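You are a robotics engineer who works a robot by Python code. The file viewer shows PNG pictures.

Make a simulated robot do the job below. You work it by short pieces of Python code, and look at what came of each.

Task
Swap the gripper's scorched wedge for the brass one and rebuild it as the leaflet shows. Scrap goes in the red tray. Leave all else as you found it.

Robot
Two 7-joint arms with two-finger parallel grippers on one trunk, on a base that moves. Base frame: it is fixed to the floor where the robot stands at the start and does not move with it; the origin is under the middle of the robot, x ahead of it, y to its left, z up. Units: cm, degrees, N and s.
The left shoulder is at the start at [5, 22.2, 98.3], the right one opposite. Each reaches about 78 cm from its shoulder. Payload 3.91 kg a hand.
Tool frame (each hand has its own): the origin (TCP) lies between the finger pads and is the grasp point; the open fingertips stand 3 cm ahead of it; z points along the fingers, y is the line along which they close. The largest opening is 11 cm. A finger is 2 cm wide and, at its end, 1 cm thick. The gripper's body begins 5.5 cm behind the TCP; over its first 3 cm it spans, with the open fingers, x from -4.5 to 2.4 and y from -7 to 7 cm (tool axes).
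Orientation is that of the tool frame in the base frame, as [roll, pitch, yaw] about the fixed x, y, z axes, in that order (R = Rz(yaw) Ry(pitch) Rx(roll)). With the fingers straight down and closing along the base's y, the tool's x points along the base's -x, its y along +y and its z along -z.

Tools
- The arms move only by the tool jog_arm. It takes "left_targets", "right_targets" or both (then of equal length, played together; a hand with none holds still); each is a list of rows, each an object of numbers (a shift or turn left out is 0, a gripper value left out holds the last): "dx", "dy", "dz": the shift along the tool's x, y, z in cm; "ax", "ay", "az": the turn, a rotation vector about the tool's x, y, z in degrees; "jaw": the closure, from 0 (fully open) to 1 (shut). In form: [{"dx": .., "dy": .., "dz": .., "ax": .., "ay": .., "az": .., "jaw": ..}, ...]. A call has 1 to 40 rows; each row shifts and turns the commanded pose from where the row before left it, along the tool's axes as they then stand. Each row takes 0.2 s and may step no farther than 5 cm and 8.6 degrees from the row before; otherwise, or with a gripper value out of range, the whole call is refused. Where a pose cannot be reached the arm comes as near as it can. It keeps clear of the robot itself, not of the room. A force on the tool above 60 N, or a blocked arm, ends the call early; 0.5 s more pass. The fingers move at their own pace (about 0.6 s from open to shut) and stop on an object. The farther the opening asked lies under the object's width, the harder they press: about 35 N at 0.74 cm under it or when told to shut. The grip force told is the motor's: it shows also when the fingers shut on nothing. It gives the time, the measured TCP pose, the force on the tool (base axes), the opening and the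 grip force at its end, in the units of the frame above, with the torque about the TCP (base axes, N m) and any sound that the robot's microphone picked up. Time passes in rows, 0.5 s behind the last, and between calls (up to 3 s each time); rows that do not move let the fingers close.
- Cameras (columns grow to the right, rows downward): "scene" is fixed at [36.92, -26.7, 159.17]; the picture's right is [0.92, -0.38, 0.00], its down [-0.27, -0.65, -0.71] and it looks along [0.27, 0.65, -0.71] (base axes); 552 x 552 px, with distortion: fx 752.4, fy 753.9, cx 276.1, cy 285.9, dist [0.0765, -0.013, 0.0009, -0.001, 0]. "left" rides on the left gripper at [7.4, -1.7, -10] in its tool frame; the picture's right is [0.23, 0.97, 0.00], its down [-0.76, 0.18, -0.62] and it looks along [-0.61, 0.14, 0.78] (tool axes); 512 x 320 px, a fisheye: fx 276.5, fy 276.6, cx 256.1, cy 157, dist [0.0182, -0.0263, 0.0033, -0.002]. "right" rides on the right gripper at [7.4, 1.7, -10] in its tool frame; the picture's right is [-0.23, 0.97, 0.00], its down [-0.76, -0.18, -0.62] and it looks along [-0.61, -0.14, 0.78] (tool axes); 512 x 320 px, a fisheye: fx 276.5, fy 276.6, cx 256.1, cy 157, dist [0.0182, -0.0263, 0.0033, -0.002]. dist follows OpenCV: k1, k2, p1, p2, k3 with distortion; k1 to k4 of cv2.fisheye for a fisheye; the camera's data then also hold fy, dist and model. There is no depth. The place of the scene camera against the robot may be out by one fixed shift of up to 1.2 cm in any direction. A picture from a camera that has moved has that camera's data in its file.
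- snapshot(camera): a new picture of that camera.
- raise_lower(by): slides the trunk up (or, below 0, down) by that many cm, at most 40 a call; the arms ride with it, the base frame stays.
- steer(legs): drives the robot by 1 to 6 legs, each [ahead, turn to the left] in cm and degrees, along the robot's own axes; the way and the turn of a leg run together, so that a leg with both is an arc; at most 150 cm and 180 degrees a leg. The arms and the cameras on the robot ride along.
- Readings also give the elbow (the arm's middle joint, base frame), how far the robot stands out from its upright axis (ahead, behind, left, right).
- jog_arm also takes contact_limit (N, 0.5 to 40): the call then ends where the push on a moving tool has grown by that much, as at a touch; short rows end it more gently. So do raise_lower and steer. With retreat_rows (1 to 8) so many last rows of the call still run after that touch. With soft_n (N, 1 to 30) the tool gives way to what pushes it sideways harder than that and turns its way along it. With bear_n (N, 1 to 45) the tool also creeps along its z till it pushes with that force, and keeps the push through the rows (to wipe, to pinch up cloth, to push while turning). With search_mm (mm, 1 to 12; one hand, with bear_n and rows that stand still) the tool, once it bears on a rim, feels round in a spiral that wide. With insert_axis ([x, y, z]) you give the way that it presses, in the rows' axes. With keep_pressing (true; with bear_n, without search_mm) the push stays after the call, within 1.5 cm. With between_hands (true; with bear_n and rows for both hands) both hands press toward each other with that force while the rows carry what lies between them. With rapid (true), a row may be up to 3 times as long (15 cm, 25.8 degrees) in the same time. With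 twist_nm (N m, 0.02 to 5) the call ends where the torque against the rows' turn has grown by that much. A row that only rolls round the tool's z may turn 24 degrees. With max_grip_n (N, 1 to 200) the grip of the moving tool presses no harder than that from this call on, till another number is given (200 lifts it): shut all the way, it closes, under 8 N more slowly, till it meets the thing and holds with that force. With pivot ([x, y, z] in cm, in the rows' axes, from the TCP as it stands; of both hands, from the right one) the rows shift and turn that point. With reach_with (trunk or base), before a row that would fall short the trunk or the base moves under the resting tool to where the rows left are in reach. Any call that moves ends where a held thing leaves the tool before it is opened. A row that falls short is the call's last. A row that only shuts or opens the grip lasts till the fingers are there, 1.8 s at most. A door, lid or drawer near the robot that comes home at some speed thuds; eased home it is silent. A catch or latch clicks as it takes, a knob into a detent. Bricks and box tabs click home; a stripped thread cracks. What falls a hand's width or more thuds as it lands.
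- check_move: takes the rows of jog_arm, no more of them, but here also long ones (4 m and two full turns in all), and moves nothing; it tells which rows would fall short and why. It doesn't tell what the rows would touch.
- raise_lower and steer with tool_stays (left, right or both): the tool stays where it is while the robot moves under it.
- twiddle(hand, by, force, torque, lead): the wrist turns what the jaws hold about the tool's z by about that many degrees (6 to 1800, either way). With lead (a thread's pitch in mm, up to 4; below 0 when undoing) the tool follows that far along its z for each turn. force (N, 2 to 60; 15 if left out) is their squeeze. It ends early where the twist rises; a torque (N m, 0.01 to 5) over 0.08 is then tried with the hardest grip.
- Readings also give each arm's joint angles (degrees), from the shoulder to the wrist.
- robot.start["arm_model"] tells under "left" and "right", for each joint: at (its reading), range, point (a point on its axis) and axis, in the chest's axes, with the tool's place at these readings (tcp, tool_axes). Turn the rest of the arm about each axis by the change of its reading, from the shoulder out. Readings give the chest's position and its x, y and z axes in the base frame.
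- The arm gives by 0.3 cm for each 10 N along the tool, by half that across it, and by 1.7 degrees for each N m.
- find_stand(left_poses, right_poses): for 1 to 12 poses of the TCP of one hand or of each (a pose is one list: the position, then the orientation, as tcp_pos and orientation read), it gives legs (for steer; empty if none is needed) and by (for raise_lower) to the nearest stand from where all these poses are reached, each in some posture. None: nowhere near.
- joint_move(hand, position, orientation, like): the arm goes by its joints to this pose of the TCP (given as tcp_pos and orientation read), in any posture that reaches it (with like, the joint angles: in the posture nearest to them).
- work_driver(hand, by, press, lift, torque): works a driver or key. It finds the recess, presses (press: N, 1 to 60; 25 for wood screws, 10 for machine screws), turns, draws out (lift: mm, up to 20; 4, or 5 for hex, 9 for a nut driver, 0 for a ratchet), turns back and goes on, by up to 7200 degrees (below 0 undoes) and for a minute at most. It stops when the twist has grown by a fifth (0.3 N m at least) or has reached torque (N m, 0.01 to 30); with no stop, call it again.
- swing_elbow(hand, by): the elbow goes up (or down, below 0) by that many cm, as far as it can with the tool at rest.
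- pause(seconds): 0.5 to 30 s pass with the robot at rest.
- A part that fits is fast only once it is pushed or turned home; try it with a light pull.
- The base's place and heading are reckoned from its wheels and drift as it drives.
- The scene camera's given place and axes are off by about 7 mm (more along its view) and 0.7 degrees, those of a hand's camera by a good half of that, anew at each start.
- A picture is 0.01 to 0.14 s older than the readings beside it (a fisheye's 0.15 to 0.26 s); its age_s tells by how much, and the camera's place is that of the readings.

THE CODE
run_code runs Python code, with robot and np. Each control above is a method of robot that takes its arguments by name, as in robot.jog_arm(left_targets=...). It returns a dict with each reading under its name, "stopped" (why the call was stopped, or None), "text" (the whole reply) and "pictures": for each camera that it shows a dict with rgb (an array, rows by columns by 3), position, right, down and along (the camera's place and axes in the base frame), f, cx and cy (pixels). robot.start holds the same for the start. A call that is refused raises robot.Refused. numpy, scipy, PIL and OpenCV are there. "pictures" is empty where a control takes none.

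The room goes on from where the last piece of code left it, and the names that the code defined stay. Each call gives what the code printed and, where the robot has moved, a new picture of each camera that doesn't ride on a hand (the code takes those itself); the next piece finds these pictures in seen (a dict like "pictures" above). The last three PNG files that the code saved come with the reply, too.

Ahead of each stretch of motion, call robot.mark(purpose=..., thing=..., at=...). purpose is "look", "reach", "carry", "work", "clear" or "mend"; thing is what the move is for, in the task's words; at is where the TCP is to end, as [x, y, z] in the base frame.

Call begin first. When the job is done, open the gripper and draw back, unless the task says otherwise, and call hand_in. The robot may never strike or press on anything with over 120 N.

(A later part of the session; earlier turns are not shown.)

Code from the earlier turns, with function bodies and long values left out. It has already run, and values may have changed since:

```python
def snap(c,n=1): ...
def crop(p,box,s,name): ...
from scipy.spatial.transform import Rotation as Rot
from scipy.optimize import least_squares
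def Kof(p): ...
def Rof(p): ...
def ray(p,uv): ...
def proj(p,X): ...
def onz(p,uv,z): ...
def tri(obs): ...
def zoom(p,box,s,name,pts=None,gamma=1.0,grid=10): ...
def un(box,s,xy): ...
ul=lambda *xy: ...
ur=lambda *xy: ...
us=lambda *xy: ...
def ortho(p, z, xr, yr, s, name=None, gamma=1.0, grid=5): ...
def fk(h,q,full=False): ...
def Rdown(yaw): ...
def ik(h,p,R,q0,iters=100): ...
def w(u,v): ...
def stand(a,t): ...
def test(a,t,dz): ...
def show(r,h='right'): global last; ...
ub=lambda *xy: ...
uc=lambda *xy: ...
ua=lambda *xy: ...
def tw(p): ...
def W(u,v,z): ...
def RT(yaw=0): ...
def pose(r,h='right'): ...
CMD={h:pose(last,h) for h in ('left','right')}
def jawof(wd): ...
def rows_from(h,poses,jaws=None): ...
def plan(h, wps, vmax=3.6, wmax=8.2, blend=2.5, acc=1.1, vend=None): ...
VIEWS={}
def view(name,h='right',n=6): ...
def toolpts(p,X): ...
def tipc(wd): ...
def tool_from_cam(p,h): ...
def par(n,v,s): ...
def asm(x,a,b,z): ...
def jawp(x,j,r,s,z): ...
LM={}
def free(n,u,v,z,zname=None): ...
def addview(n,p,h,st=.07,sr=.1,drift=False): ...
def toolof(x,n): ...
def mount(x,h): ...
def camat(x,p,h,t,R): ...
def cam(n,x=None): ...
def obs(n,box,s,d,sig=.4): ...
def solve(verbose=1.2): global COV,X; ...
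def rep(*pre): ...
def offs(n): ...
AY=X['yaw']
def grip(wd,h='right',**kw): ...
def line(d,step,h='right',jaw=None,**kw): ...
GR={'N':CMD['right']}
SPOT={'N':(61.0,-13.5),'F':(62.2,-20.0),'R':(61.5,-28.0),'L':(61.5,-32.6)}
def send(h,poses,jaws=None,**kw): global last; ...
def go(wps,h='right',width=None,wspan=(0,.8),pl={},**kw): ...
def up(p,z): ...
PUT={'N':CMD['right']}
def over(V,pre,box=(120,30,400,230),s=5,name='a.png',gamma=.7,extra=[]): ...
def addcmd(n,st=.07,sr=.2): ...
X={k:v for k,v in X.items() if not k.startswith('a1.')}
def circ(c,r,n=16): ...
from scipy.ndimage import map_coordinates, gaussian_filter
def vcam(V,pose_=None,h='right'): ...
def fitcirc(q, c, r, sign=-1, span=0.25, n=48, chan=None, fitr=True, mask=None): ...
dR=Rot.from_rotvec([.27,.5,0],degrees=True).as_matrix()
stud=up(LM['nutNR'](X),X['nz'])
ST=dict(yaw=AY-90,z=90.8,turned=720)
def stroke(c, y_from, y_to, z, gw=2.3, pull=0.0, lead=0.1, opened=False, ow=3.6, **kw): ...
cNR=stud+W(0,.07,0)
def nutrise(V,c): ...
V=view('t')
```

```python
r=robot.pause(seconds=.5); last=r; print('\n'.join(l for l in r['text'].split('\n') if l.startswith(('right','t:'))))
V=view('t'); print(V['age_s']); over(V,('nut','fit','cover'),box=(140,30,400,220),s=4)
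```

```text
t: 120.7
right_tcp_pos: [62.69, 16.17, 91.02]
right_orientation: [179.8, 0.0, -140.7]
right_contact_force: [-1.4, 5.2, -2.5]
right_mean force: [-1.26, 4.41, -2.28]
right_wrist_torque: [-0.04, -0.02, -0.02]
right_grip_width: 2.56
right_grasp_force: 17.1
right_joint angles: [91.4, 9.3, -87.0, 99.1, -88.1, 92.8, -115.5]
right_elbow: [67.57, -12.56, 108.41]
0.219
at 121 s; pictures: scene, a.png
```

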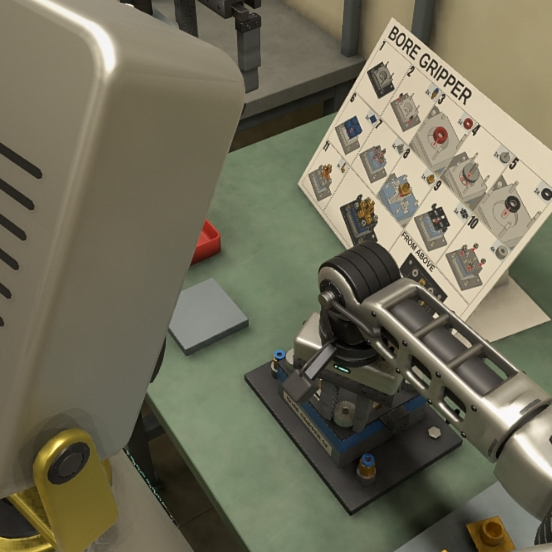

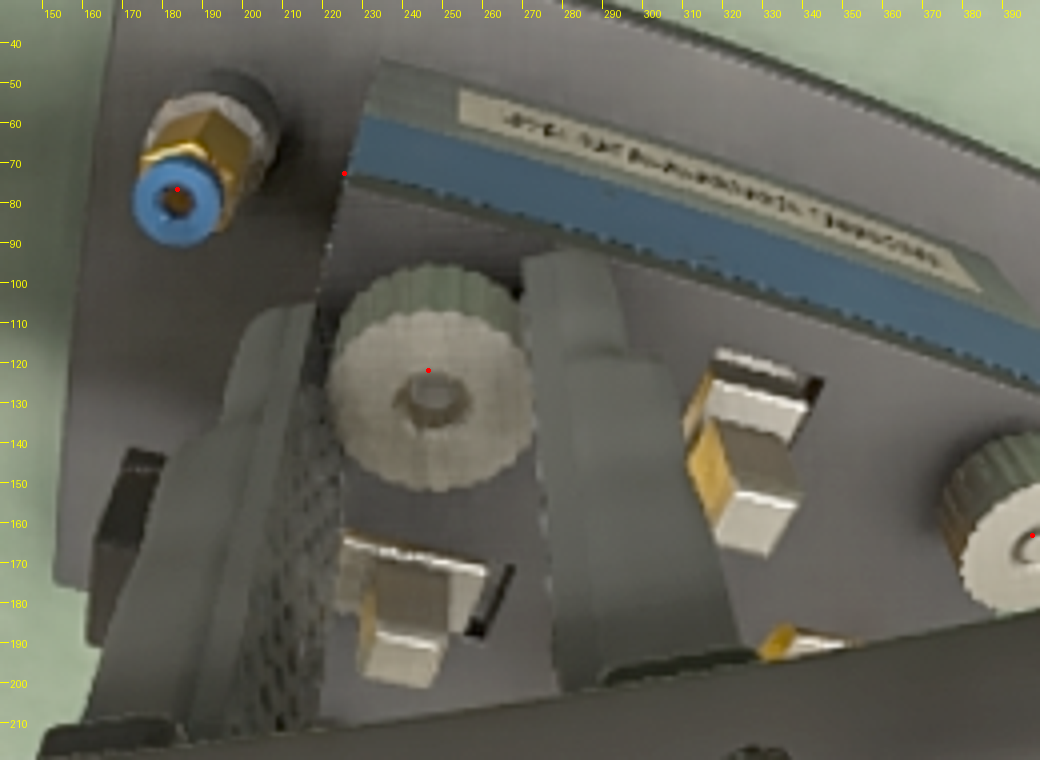

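```python
r=line([0,0,.2],.2)
V=view('t'); over(V,('nut','fit','cover'),box=(140,30,400,220),s=4)
```

```text
t 121.1 cmd [64.73  4.97 91.25] rd-cmd [-0.18  0.07 -0.23] [ 0.2  0.1 -0.3] F [-0.9, 3.9, -6.3] T [0.06, -0.08, -0.04] w 2.56 g 17.5 q [91, 9, -87, 99, -88, 93, -115]
at 121 s; pictures: scene, a.png
```

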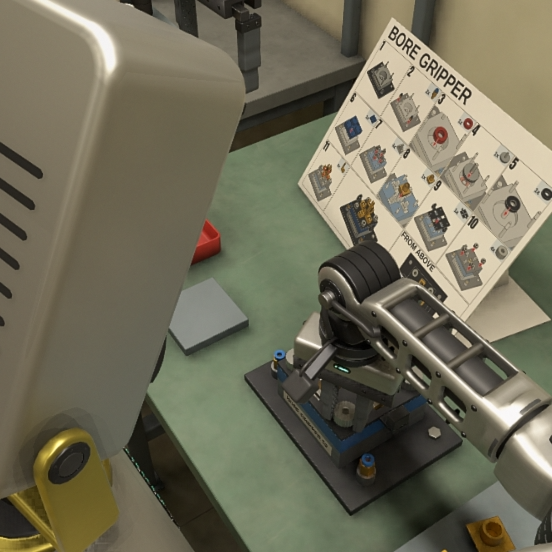

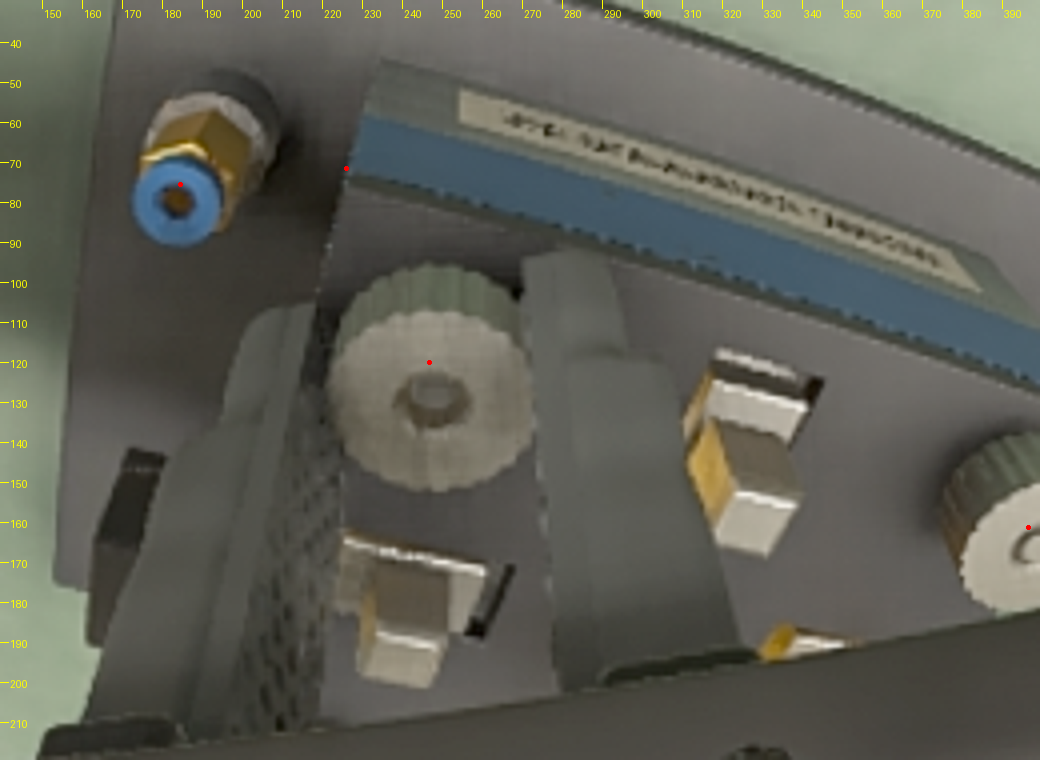

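```python
def stroke(c,y_from,y_to,z,gw=2.2,pull=0.,lead=.1,opened=False,ow=3.6,**kw):
    poses=[];jaws=[]; y=ST['yaw']
    if abs(y-y_from)>1e-3:
        if not opened: poses.append(CMD['right']); jaws.append(jawof(ow))
        n=int(np.ceil(abs(y_from-y)/23.95))
        for i in range(n): poses.append((up(c,z),RT(y+(y_from-y)*(i+1)/n))); jaws.append(None)
        poses.append(poses[-1]); jaws.append(None)
    elif np.abs(CMD['right'][0]-up(c,z)).max()>1e-4: poses.append((up(c,z),RT(y_from))); jaws.append(None)
    poses.append((up(c,z),RT(y_from))); jaws.append(jawof(gw))
    n=int(np.ceil(abs(y_to-y_from)/23.95)); rise=lead*(y_to-y_from)/360
    for i in range(n): poses.append((up(c,z+rise*(i+1)/n),RT(y_from+(y_to-y_from)*(i+1)/n))); jaws.append(None)
    if pull: poses.append((up(c,z+rise+pull),RT(y_to))); jaws.append(None)
    r=send('right',poses,jaws,**kw); ST['yaw']=y_to; ST['z']=z+rise; ST['turned']+=y_to-y_from
    return r
def centre_fix(F,y_from,y_to,gain=.6):
    disp=-.015*np.array(F[:2]); xg=RT(y_from)[:2,0]; xe=RT(y_to)[:2,0]
    d=np.linalg.solve(np.eye(2)-np.outer(xe,xg),disp); return np.r_[-gain*d,0]
cNR=cNR+centre_fix([-1.26,4.41],AY-210,AY+29)
for i in range(4):
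    r=stroke(cNR,AY-210,AY+29,ST['z'],pull=.3); F=r['right_contact_force']
    print(round(ST['turned']),round(ST['z'],2))
    if r['stopped'] or F[2]>-3: break
    cNR=cNR+centre_fix(F,AY-210,AY+29)
V=view('t'); over(V,('nut','fit','cover'),box=(140,30,400,220),s=4)
```

```text
Traceback (most recent call last):
  File "code33", line 21, in <module>
    r=stroke(cNR,AY-210,AY+29,ST['z'],pull=.3); F=r['right_contact_force']
  File "code33", line 14, in stroke
    r=send('right',poses,jaws,**kw); ST['yaw']=y_to; ST['z']=z+rise; ST['turned']+=y_to-y_from
  File "code19", line 5, in send
    r=robot.jog_arm(**{h+'_targets':rows},**kw); last=r; p,R=pose(r,h)
Refused: row 2 steps farther than a row can; nothing moved
at 121 s; pictures: scene
```

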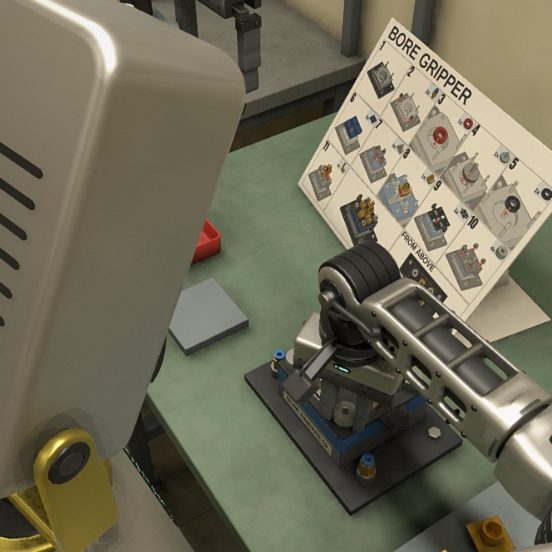

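```python
def stroke(c,y_from,y_to,z,gw=2.2,pull=0.,lead=.1,opened=False,ow=3.6,**kw):
    poses=[];jaws=[]; y=ST['yaw']; p0=CMD['right'][0]; p1=up(c,z)
    if abs(y-y_from)>1e-3:
        if not opened: poses.append(CMD['right']); jaws.append(jawof(ow))
        n=int(np.ceil(abs(y_from-y)/23.95))
        for i in range(n): poses.append((p0+(p1-p0)*(i+1)/n,RT(y+(y_from-y)*(i+1)/n))); jaws.append(None)
        poses.append(poses[-1]); jaws.append(None)
    elif np.abs(p0-p1).max()>1e-4: poses.append((p1,RT(y_from))); jaws.append(None)
    poses.append((p1,RT(y_from))); jaws.append(jawof(gw))
    n=int(np.ceil(abs(y_to-y_from)/23.95)); rise=lead*(y_to-y_from)/360
    for i in range(n): poses.append((up(c,z+rise*(i+1)/n),RT(y_from+(y_to-y_from)*(i+1)/n))); jaws.append(None)
    if pull: poses.append((up(c,z+rise+pull),RT(y_to))); jaws.append(None)
    r=send('right',poses,jaws,**kw); ST['yaw']=y_to; ST['z']=z+rise; ST['turned']+=y_to-y_from
    return r
for i in range(4):
    r=stroke(cNR,AY-210,AY+29,ST['z'],pull=.3); F=r['right_contact_force']
    print(round(ST['turned']),round(ST['z'],2))
    if r['stopped'] or F[2]>-3: break
    cNR=cNR+centre_fix(F,AY-210,AY+29)
V=view('t'); over(V,('nut','fit','cover'),box=(140,30,400,220),s=4)
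```

```text
t 127.3 cmd [64.74  5.02 91.27] rd-cmd [-0.25 -0.02 -0.23] [ 0.2  0.2 -0.4] F [-0.9, 4.5, -6.4] T [0.03, -0.06, -0.03] w 2.55 g 16.8 q [91, 10, -86, 99, -88, 93, -115] 
1317 90.97
t 133.6 cmd [64.75  5.07 91.33] rd-cmd [-0.32 -0.1  -0.02] [ 0.2  0.2 -0.1] F [1.3, 2.7, -1.5] T [0.09, -0.06, -0.03] w 2.55 g 17.1 q [91, 10, -86, 99, -88, 94, -116] 
1556 91.03
at 134 s; pictures: scene, a.png
```

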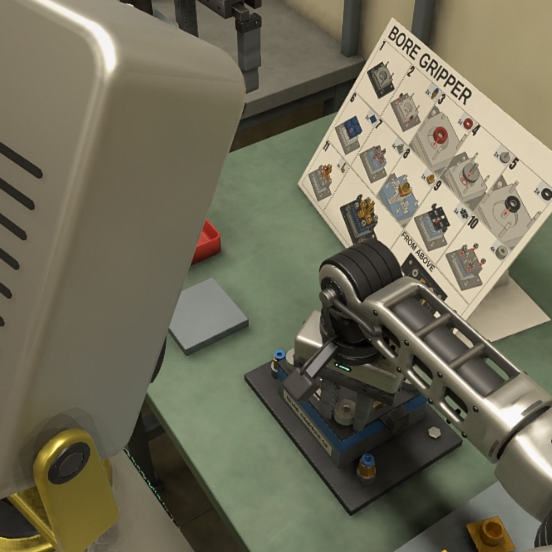

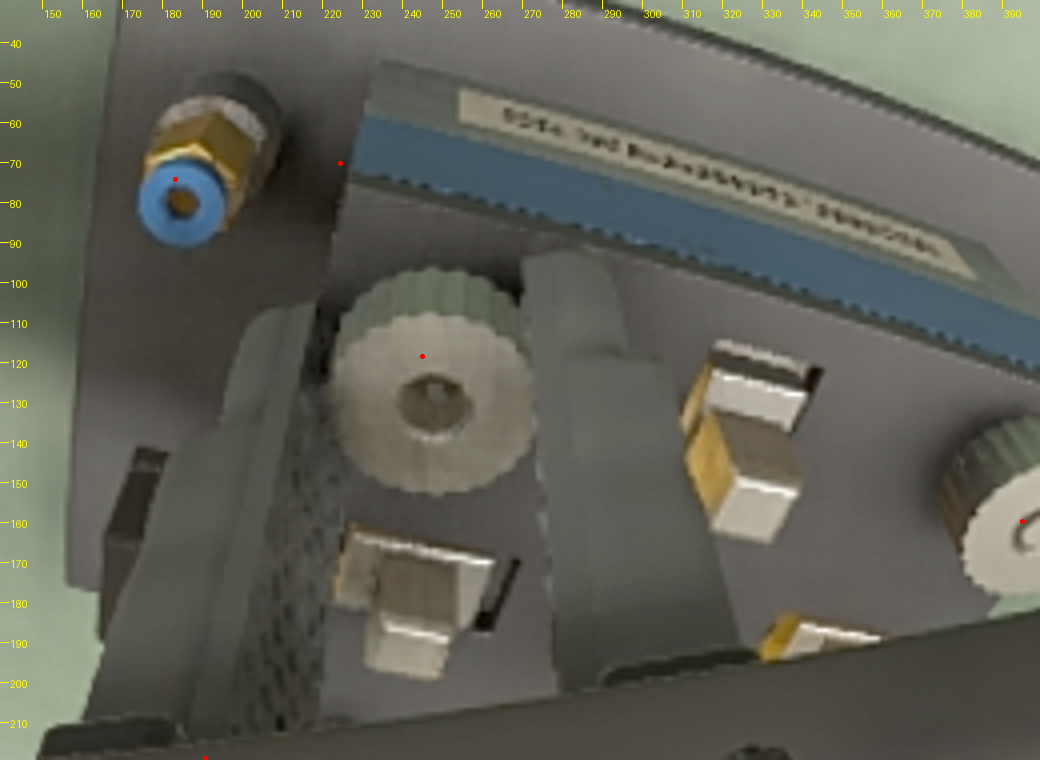

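```python
robot.mark(purpose='carry',thing='near-right knurled nut',at=W(67.8,-20,85.55).round(1).tolist())
r=line([0,0,1.8],.45,contact_limit=8)
V=view('nNR2'); over(V,('nut','fit','cover','lug','plate','hex'),box=(60,0,460,230),s=3)
```

```text
t 134.8 cmd [64.75  5.07 93.13] rd-cmd [-0.22 -0.28  0.06] [ 0.1  0.2 -0. ] F [-0.3, 0.1, 0.4] T [0.01, 0.02, 0.03] w 2.55 g 16.9 q [93, 10, -84, 99, -86, 96, -116]
at 135 s; pictures: scene, a.png
```

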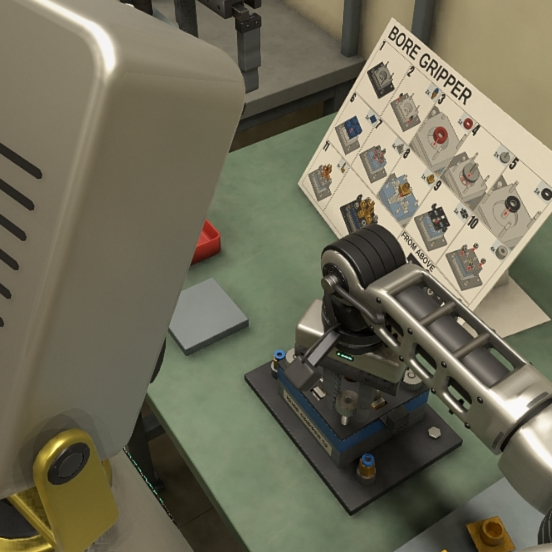

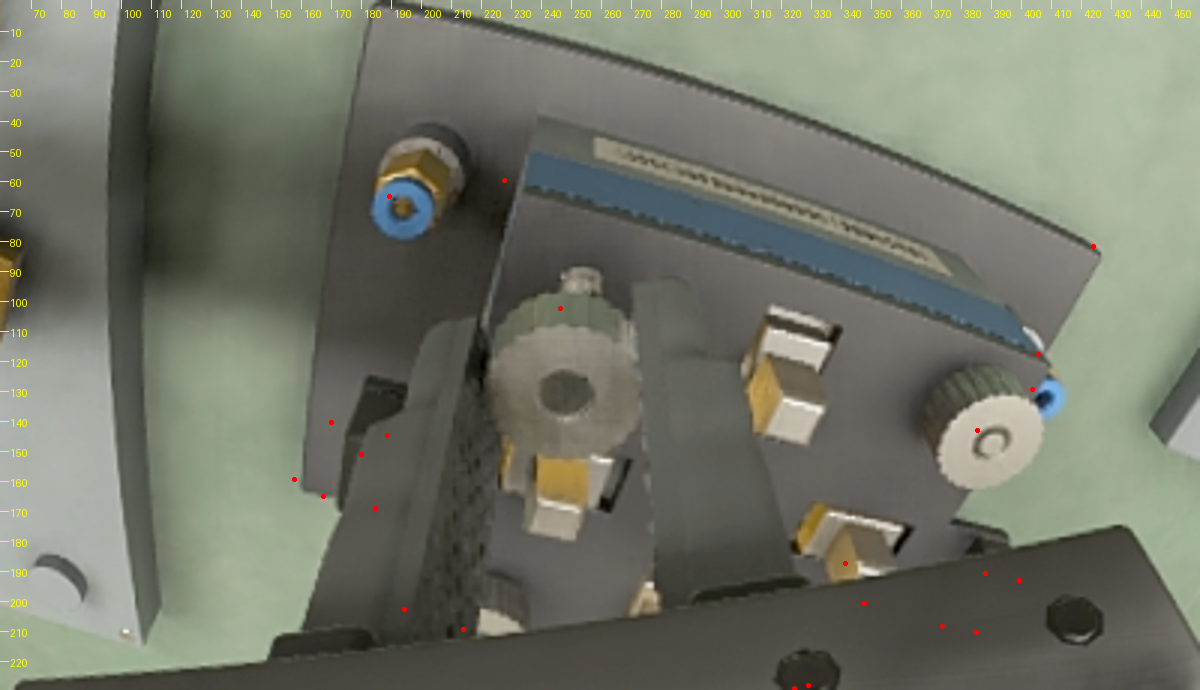

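```python
def fix(V,box,s,d,h='right',sig=.5,sr=.2,pts=None):
    t0,R0_=V['cmd']; Rr=Rot.from_matrix([V['tool'][1],tool_from_cam(V,h)[1]]).mean().as_matrix()
    P=np.array([(LM[k](X) if isinstance(k,str) else k) for k in d]) if pts is None else pts; uv=np.array([un(box,s,xy) if box else xy for xy in d.values()])
    def f(v):
        R=Rot.from_rotvec(v[3:],degrees=True).as_matrix()@Rr
        return np.r_[(proj(camat(X,V,h,t0+v[:3],R),P)-uv).ravel()/sig,v[:3]/.3,v[3:]/sr]
    so=least_squares(f,np.zeros(6),loss='soft_l1',f_scale=2); v=so.x
    R=Rot.from_rotvec(v[3:],degrees=True).as_matrix()@Rr
    print('fix: actual-cmd',tw(v[:3]),'rot',tw(Rot.from_matrix(R@R0_.T).as_rotvec(degrees=True)),'res',(so.fun[:2*len(P)]*sig).round(1).tolist())
    return t0+v[:3],R
V=view('nNR2b')
print(np.abs(V['rgb'].astype(float)-VIEWS['nNR2']['rgb']).mean())
over(V,('nut','fit','cover','lug','plate','hex'),box=(60,0,460,230),s=3)
fx=fix(VIEWS['nNR2'],(60,0),3,{'fitR':(403,208),'nutNL':(991,443),'plateNL':(1100,255),'plateFR':(302,490),'coverNR':(523,190),'bFL':(125,634),'plateNR':(372,9)})
```

```text
0.9352681477864583
fix: actual-cmd [-0.07 -0.42 -0.19] rot [ 0.25  0.37 -0.05] res [-0.2, 0.0, 0.0, -0.5, 0.0, 0.2, -0.1, 0.2, -0.4, 1.1, 0.3, -0.2, 0.6, -1.5]
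at 135 s; pictures: a.png
```

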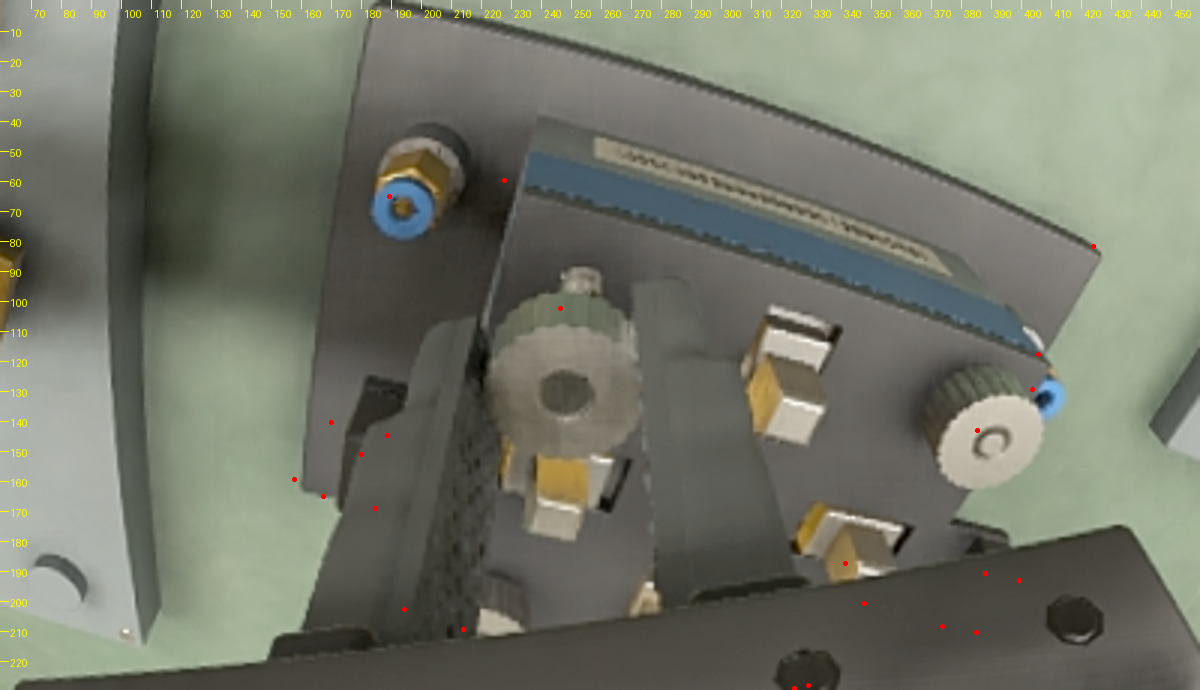

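```python
def rest(h='right'):
    global last
    last=robot.pause(seconds=.5); p,R=pose(last,h); print('rest: rd-cmd',(tw(p)-tw(CMD[h][0])).round(2),Rot.from_matrix(R@CMD[h][1].T).as_rotvec(degrees=True).round(2),'meanF',last[h+'_mean force'],'T',last[h+'_wrist_torque'],'w',last[h+'_grip_width'])
    return last
rest(); V=view('nNR2c')
print(np.abs(V['rgb'].astype(float)-VIEWS['nNR2']['rgb']).mean(), tw(tool_from_cam(V,'right')[0]-V['cmd'][0]))
over(V,('nut','fit','cover','lug','plate','hex'),box=(60,0,460,230),s=3)
```

```text
rest: rd-cmd [-0.21 -0.29  0.05] [ 0.01  0.14 -0.12] meanF [-0.08, -0.34, -0.28] T [0.0, -0.01, -0.01] w 2.55
2.78577880859375 [-0.23 -0.32  0.05]
at 135 s; pictures: scene, a.png
```

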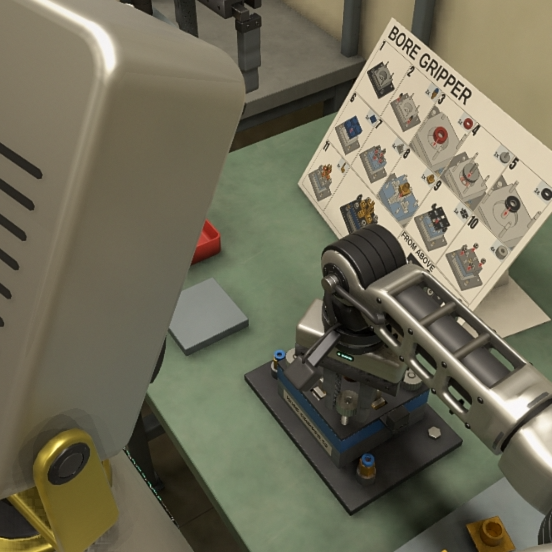

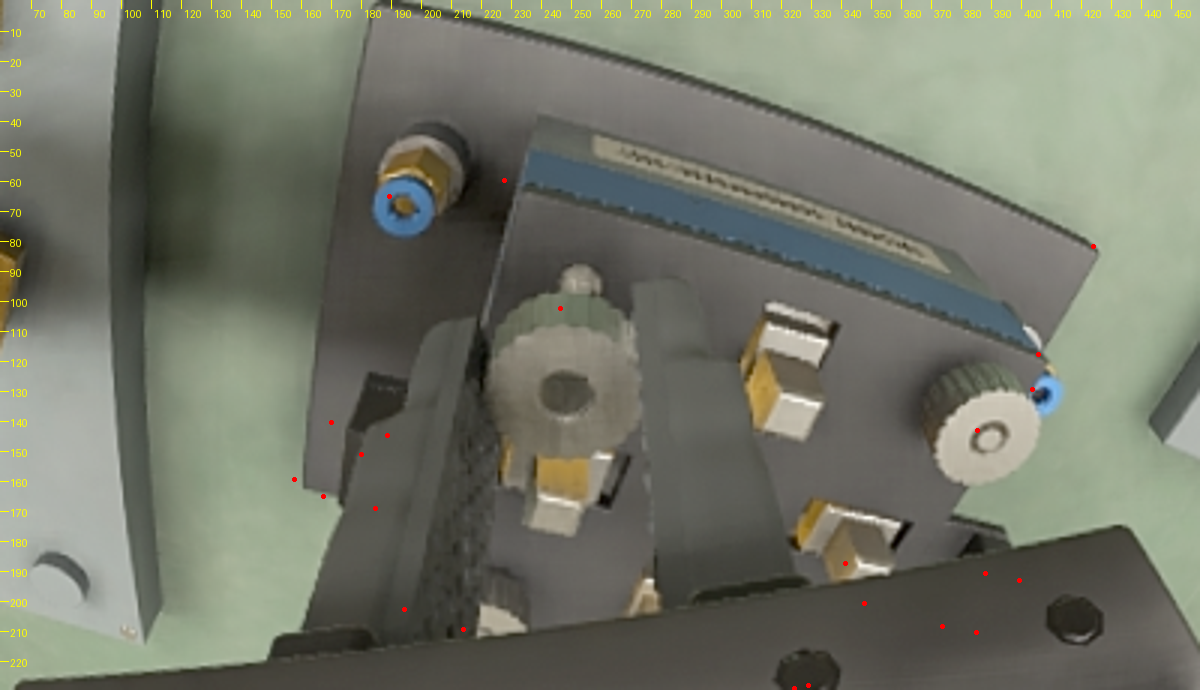

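```python
fx=fix(VIEWS['nNR2c'],(60,0),3,{'fitR':(404,206),'nutNL':(988,438),'plateNL':(1098,252),'plateFR':(303,487),'coverNR':(523,188),'bFL':(127,632),'plateNR':(373,9)})
CMD['right']=(fx[0],CMD['right'][1])
SPOT.update({'NR':(68.0,-20.0),'FR':(68.0,-24.6),'NL':(68.0,-29.2),'FL':(68.0,-33.8)})
u,v=SPOT['NR']
go([(W(65.5,2,95),RT(AY+20)),(W(u,v,94.5),RT(AY-90)),(W(u,v,86.3),RT(AY-90))],pl=dict(blend=2.5))
r=line([0,0,-1.2],.12,contact_limit=2.5)
rest(); V=view('pNR1'); zoom(V,(60,0,460,230),3,'a.png',gamma=.7)
```

```text
fix: actual-cmd [-0.08 -0.41 -0.02] rot [ 0.25  0.35 -0.13] res [-0.2, 0.0, 0.1, -0.4, -0.1, 0.2, 0.1, 0.4, -0.4, 0.9, 0.2, -0.3, 0.5, -1.6]
t 140.0 cmd [ 68.  -20.   86.3] rd-cmd [-0.34  0.23  0.  ] [-0.1 -0.3  0.1] F [0.1, 0.0, 0.1] T [-0.02, -0.03, 0.01] w 2.55 g 16.8 q [87, 56, -91, 119, -93, 88, -24] 
t 142.2 cmd [ 68.   -20.    85.67] rd-cmd [-0.37  0.11 -0.06] [-0.2 -0.2  0.1] F [0.6, 0.1, 0.4] T [-0.02, 0.0, 0.0] w 2.55 g 17.1 q [86, 56, -91, 119, -94, 87, -24] stopped in row 9 (right hand): the force on the tool changed by as much as was asked; the commanded pose now lies on the row's line, as far along as the tool got
rest: rd-cmd [-0.37  0.11 -0.06] [-0.16 -0.23  0.08] meanF [-0.14, 0.05, -0.35] T [-0.01, -0.05, -0.01] w 2.55
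at 143 s; pictures: scene, a.png
```

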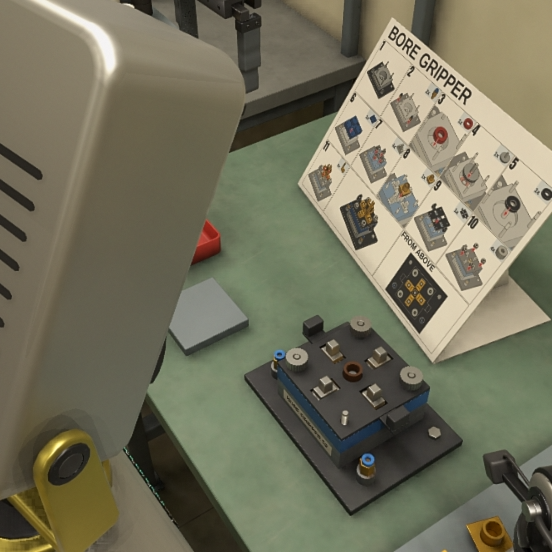

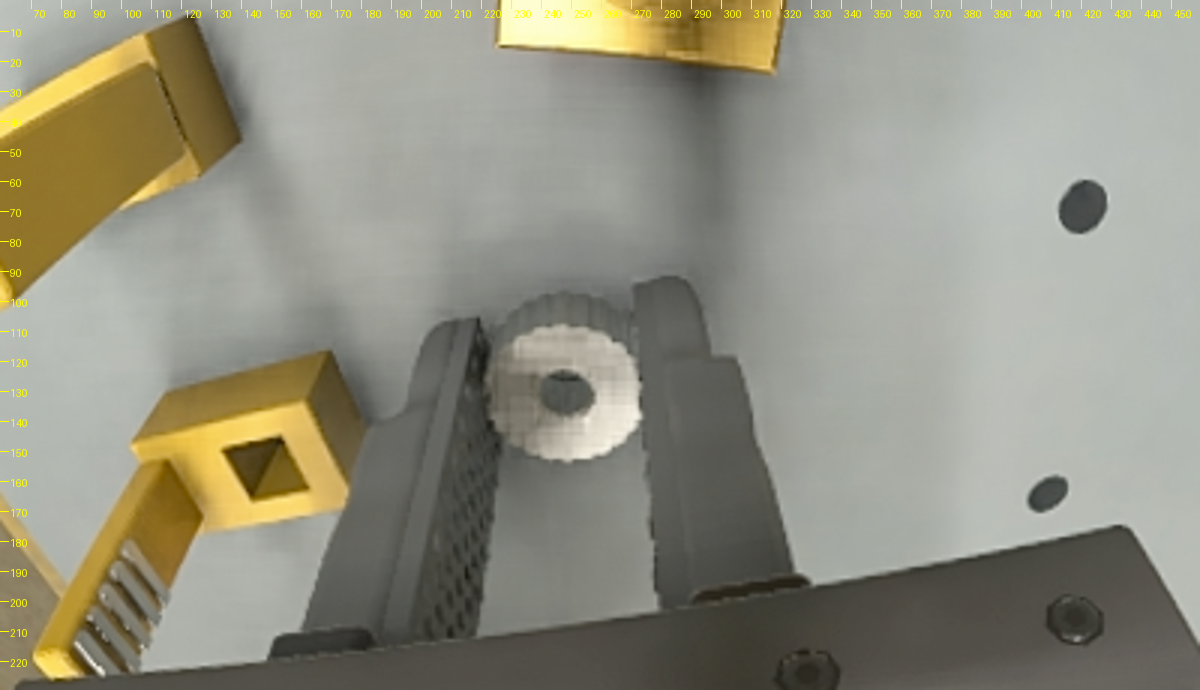

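```python
PUT['NR']=CMD['right']
# take back half of the earlier lean correction (the readings at the board show it overshot)
CMD['right']=(CMD['right'][0],Rot.from_rotvec([-.05,-.2,0],degrees=True).as_matrix()@CMD['right'][1])
Y0,Y1=AY-222,AY+41
def to_nut(k,z=90.6):
    p=CMD['right'][0]; g=up(LM['nut'+k](X),z); y=CMD['right'][1]
    robot.mark(purpose='reach',thing=NAME[k]+' knurled nut',at=g.round(1).tolist())
    go([(up(p,94.5),RT(AY-100)),(up(g,95.5),RT(Y0+6)),(g,RT(Y0))],pl=dict(blend=2.5)); ST.update(yaw=Y0,z=z,turned=0)
    rest(); V=view('g'+k+'0'); q=vcam(V)
    c,rr,e=fitcirc(q,LM['nut'+k](X),1.33); s,rs,e2=fitcirc(q,c,.3,span=.1)
    print('nut-cmd',tw(c-g),round(rr,3),round(e,3),'stud',tw(s-g),round(rs,3),round(e2,3))
    over(V,('nut','fit','cover','lug','hex'),box=(100,20,420,220),s=4,extra=circ(c,rr))
    return c
NAME={'NR':'near-right','FR':'far-right','NL':'near-left','FL':'far-left'}
robot.mark(purpose='clear',thing='near-right knurled nut',at=W(68,-20,94).round(1).tolist())
grip(3.7); rest(); view('pNR2')
c=to_nut('FR')
```

```text
t 143.2 cmd [ 68.   -20.    85.67] rd-cmd [-0.35  0.1  -0.05] [0.  0.4 0.2] F [0.4, 0.2, 0.1] T [-0.01, 0.02, -0.01] w 3.71 g 0.0 q [86, 56, -91, 118, -94, 87, -24] 
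rest: rd-cmd [-0.35  0.1  -0.05] [0.01 0.4  0.18] meanF [-0.29, 0.0, -0.03] T [0.02, 0.03, 0.0] w 3.71
t 148.5 cmd [74.37  4.98 90.6 ] rd-cmd [-0.21  0.18  0.06] [ 0.   0.2 -0.1] F [-0.1, 0.4, -0.1] T [0.03, -0.01, 0.0] w 3.71 g 0.4 q [96, 6, -94, 76, -83, 88, 116] 
rest: rd-cmd [-0.22  0.17  0.06] [ 0.02  0.22 -0.02] meanF [0.52, 0.15, 0.49] T [0.0, -0.02, -0.02] w 3.71
nut-cmd [-0.19  0.09 -1.82] 1.332 0.009 stud [-0.2   0.1  -1.82] 0.31 0.005
at 149 s; pictures: scene, a.png
```

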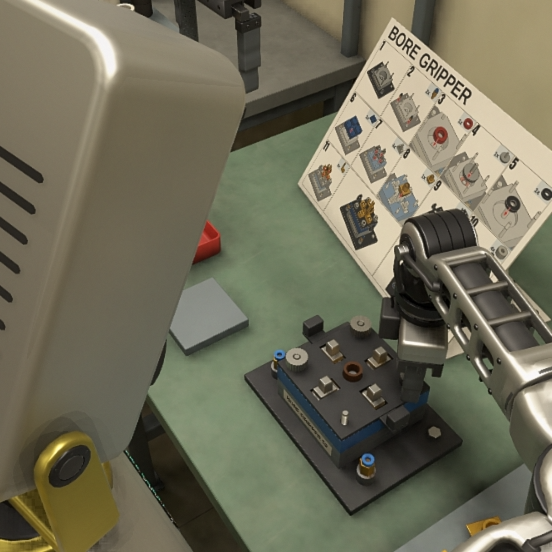

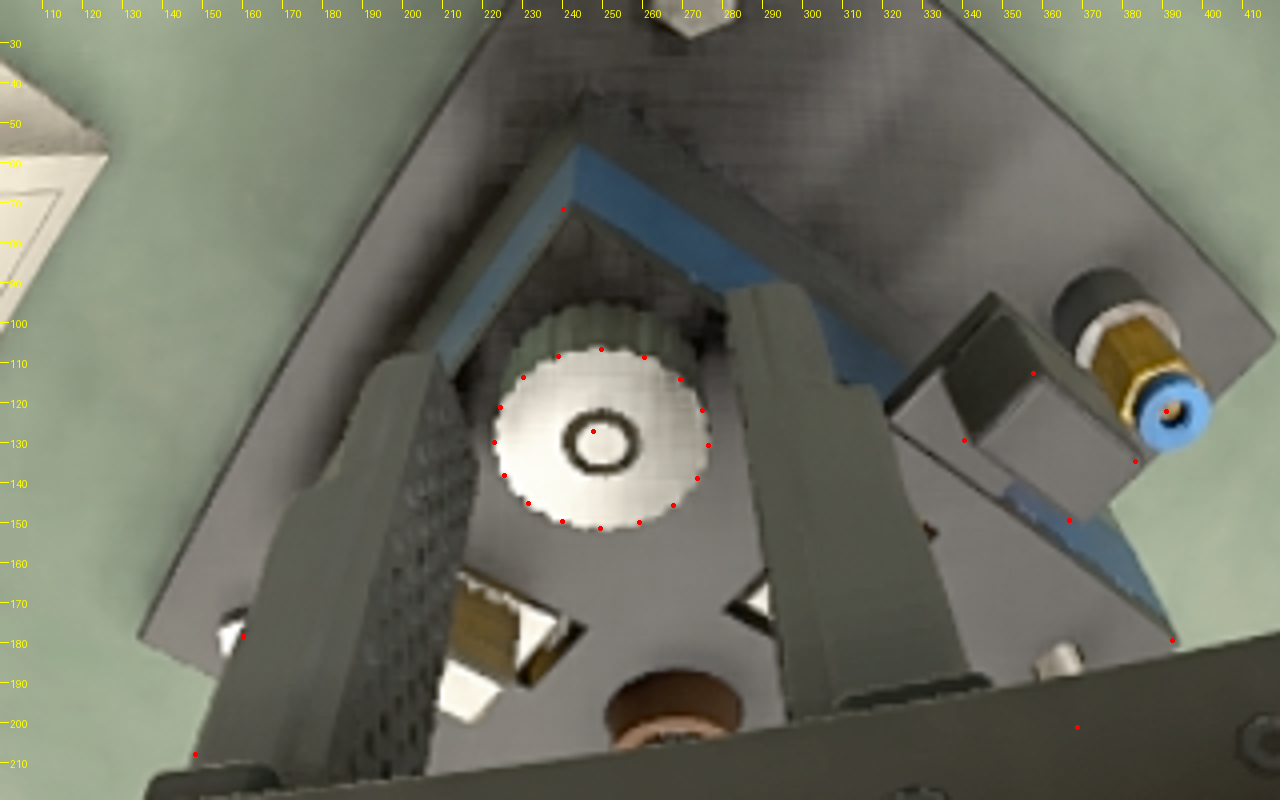

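```python
cFR=LM['nutFR'](X)+W(-.13,.04,0)
robot.mark(purpose='work',thing='far-right knurled nut',at=up(cFR,91.3).round(1).tolist())
r=stroke(cFR,Y0,Y1,ST['z'],gw=1.85)
grip(3.6); rest(); V=view('gFR1'); q=vcam(V)
c,rr,e=fitcirc(q,LM['nutFR'](X)+[0,0,.073],1.33); s,rs,e2=fitcirc(q,up(c,X['nz']),.3,span=.1)
print('nut-cmd',tw(c-V['cmd'][0]),round(rr,3),round(e,3),'stud',tw(s-V['cmd'][0]),round(rs,3),round(e2,3))
over(V,('nut','fit','cover','lug','hex'),box=(100,20,420,220),s=4,extra=circ(c,rr))
```

```text
t 152.3 cmd [74.24  5.02 90.67] rd-cmd [-0.06  0.11  0.04] [-0.2  0.  -0.1] F [1.5, -4.1, 0.8] T [0.04, -0.14, -0.02] w 2.54 g 33.9 q [92, 6, -89, 76, -88, 92, -147] 
t 153.2 cmd [74.24  5.02 90.67] rd-cmd [-0.07  0.1   0.04] [-0.4  0.  -0. ] F [-0.1, 0.8, -0.4] T [0.02, -0.01, -0.02] w 3.63 g 0.0 q [92, 6, -89, 76, -88, 92, -147] 
rest: rd-cmd [-0.05  0.1   0.04] [-0.36  0.03 -0.02] meanF [0.2, -0.2, 0.41] T [-0.02, -0.02, -0.01] w 3.63
nut-cmd [ 0.17  0.08 -1.82] 1.348 0.009 stud [ 0.15  0.1  -1.89] 0.303 0.005
at 154 s; pictures: scene, a.png
```

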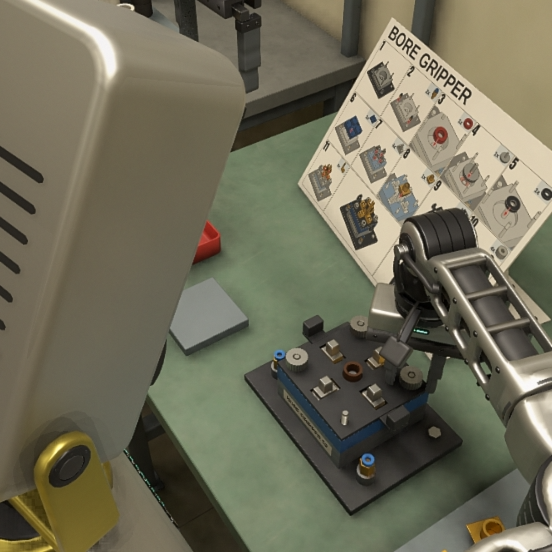

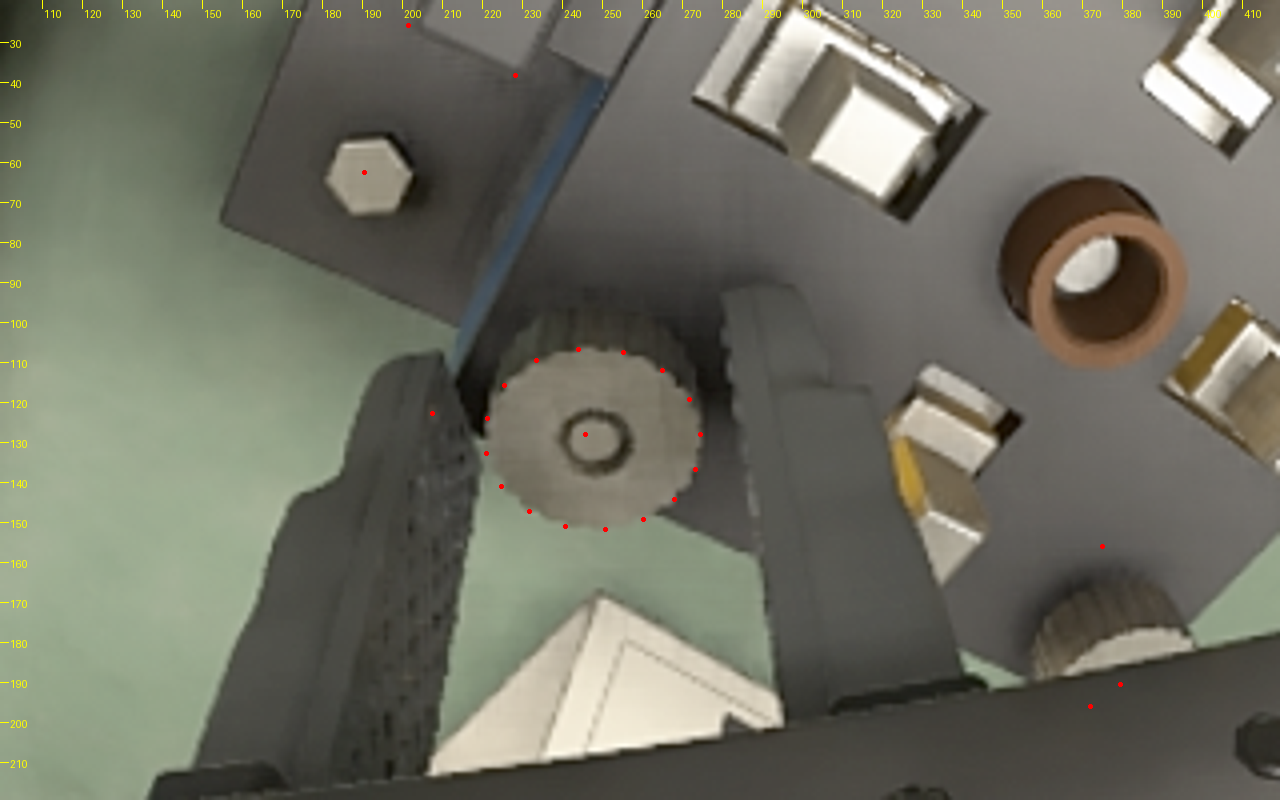

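```python
BIAS=np.array([-.147,.028,0])
cFR=cFR+W(.07,-.03,0)
def undo(c,n,opened=False):
    for i in range(n):
        r=stroke(c,Y0,Y1,ST['z'],pull=.3 if i==n-1 else 0,opened=opened and i==0); F=r['right_contact_force']
        if r['stopped']: raise RuntimeError(r['stopped'])
        if np.hypot(F[0],F[1])>3: c=c+centre_fix(F,Y0,Y1,.4)
    print('turned',round(ST['turned']),'c',tw(c)); return c,F
cFR,F=undo(cFR,5,opened=True)
V=view('t'); over(V,('nut','fit','cover'),box=(140,30,400,220),s=4)
```

```text
t 159.4 cmd [74.31  4.99 90.75] rd-cmd [-0.2   0.17 -0.04] [-0.4  0.2  0.1] F [0.4, -1.5, 0.9] T [-0.01, 0.07, 0.0] w 2.62 g 17.4 q [92, 6, -88, 76, -89, 93, -148] 
t 165.4 cmd [74.31  4.99 90.82] rd-cmd [-0.19  0.09 -0.01] [-0.  -0.  -0.2] F [0.1, -0.3, 0.6] T [-0.02, 0.0, -0.03] w 2.61 g 17.5 q [92, 6, -88, 76, -88, 93, -147] 
t 171.6 cmd [74.31  4.99 90.89] rd-cmd [-0.25  0.18  0.02] [-0.   0.1 -0.2] F [1.5, -0.5, 0.5] T [-0.06, -0.06, -0.01] w 2.6 g 16.4 q [92, 6, -88, 76, -88, 93, -147] 
t 178.2 cmd [74.31  4.99 90.97] rd-cmd [-0.28  0.13  0.12] [-0.3  0.2  0.3] F [-2.8, -3.4, 0.8] T [-0.04, -0.09, -0.05] w 2.55 g 16.8 q [92, 5, -88, 75, -88, 94, -148] 
t 184.6 cmd [74.29  4.98 91.34] rd-cmd [-0.28  0.15  0.11] [-0.1  0.2 -0.2] F [2.5, -0.7, -1.9] T [-0.04, -0.06, -0.01] w 2.57 g 17.2 q [93, 6, -87, 76, -88, 94, -147] 
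turned 1578 c [74.29  4.98 88.78]
at 185 s; pictures: scene, a.png
```

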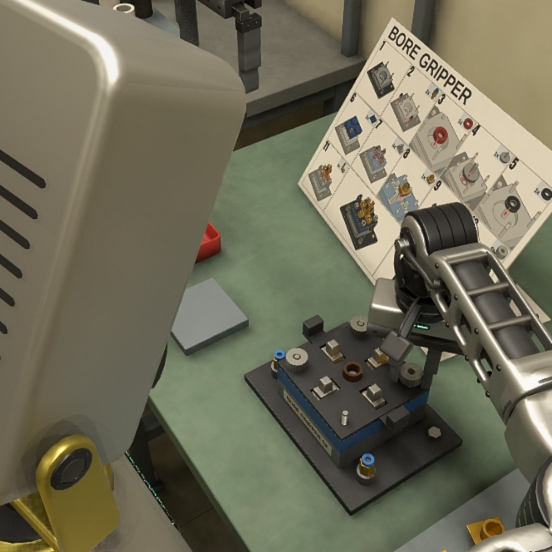

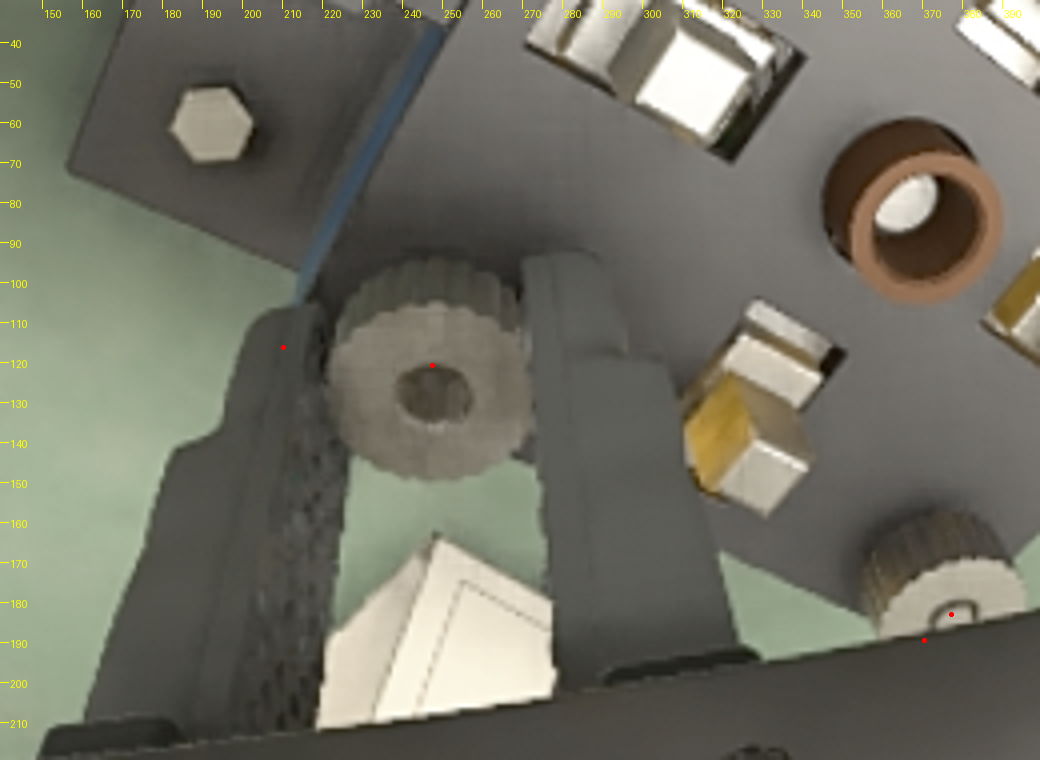

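```python
def lay_nut(k):
    u,v=SPOT[k]
    robot.mark(purpose='carry',thing=NAME[k]+' knurled nut',at=W(u,v,85.6).round(1).tolist())
    r=line([0,0,1.6],.45,contact_limit=8)
    if r['stopped'] or r['right_grip_width']<2.4: raise RuntimeError('nut')
    p=CMD['right'][0]
    go([(up(p,95.5)+W(0,-1.5,0),RT(Y1-8)),(W(u,v,94.5),RT(AY-90)),(W(u,v,86.3),RT(AY-90))],pl=dict(blend=2.5))
    r=line([0,0,-1.2],.12,contact_limit=2.5); PUT[k]=CMD['right']
    if not r['stopped']: raise RuntimeError('no touch')
    robot.mark(purpose='clear',thing=NAME[k]+' knurled nut',at=W(u,v,94).round(1).tolist())
    grip(3.7); V=view('p'+k+'2'); zoom(V,(60,0,460,230),3,'b.png',gamma=.7)
lay_nut('FR')
c=to_nut('NL')
```

```text
t 185.8 cmd [74.29  4.98 92.94] rd-cmd [-0.23  0.11  0.33] [-0.   0.3 -0.4] F [0.2, 0.0, -1.3] T [0.02, 0.0, 0.03] w 2.57 g 17.3 q [94, 5, -86, 75, -87, 95, -147] 
t 190.9 cmd [ 68.  -24.6  86.3] rd-cmd [-0.29  0.26  0.16] [0.1 0.2 0.1] F [0.0, 0.5, -0.5] T [0.02, -0.02, 0.0] w 2.57 g 17.0 q [88, 64, -92, 119, -92, 88, -32] 
t 193.2 cmd [ 68.   -24.6   85.81] rd-cmd [-0.11  0.09 -0.06] [0.1 0.2 0.1] F [0.8, 0.0, 0.3] T [0.02, 0.0, -0.03] w 2.57 g 17.2 q [90, 64, -95, 119, -92, 86, -32] stopped in row 9 (right hand): the force on the tool changed by as much as was asked; the commanded pose now lies on the row's line, as far along as the tool got
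t 193.7 cmd [ 68.   -24.6   85.81] rd-cmd [-0.11  0.09 -0.06] [0.1 0.2 0.1] F [0.4, 0.0, 0.3] T [0.02, 0.02, -0.04] w 3.67 g 0.0 q [90, 64, -95, 119, -92, 86, -32] 
t 198.5 cmd [64.65 14.54 90.6 ] rd-cmd [-0.22  0.27 -0.01] [ 0.   0.2 -0.2] F [0.0, 1.0, 2.0] T [0.0, -0.07, -0.01] w 3.67 g 0.3 q [100, -10, -96, 77, -79, 85, 132] 
rest: rd-cmd [-0.22  0.27 -0.01] [ 0.05  0.09 -0.22] meanF [0.09, 0.13, 2.08] T [0.06, -0.05, 0.0] w 3.67
nut-cmd [-0.16  0.02 -1.82] 1.334 0.006 stud [-0.17  0.04 -1.82] 0.308 0.007
at 199 s; pictures: scene, b.png, a.png
```

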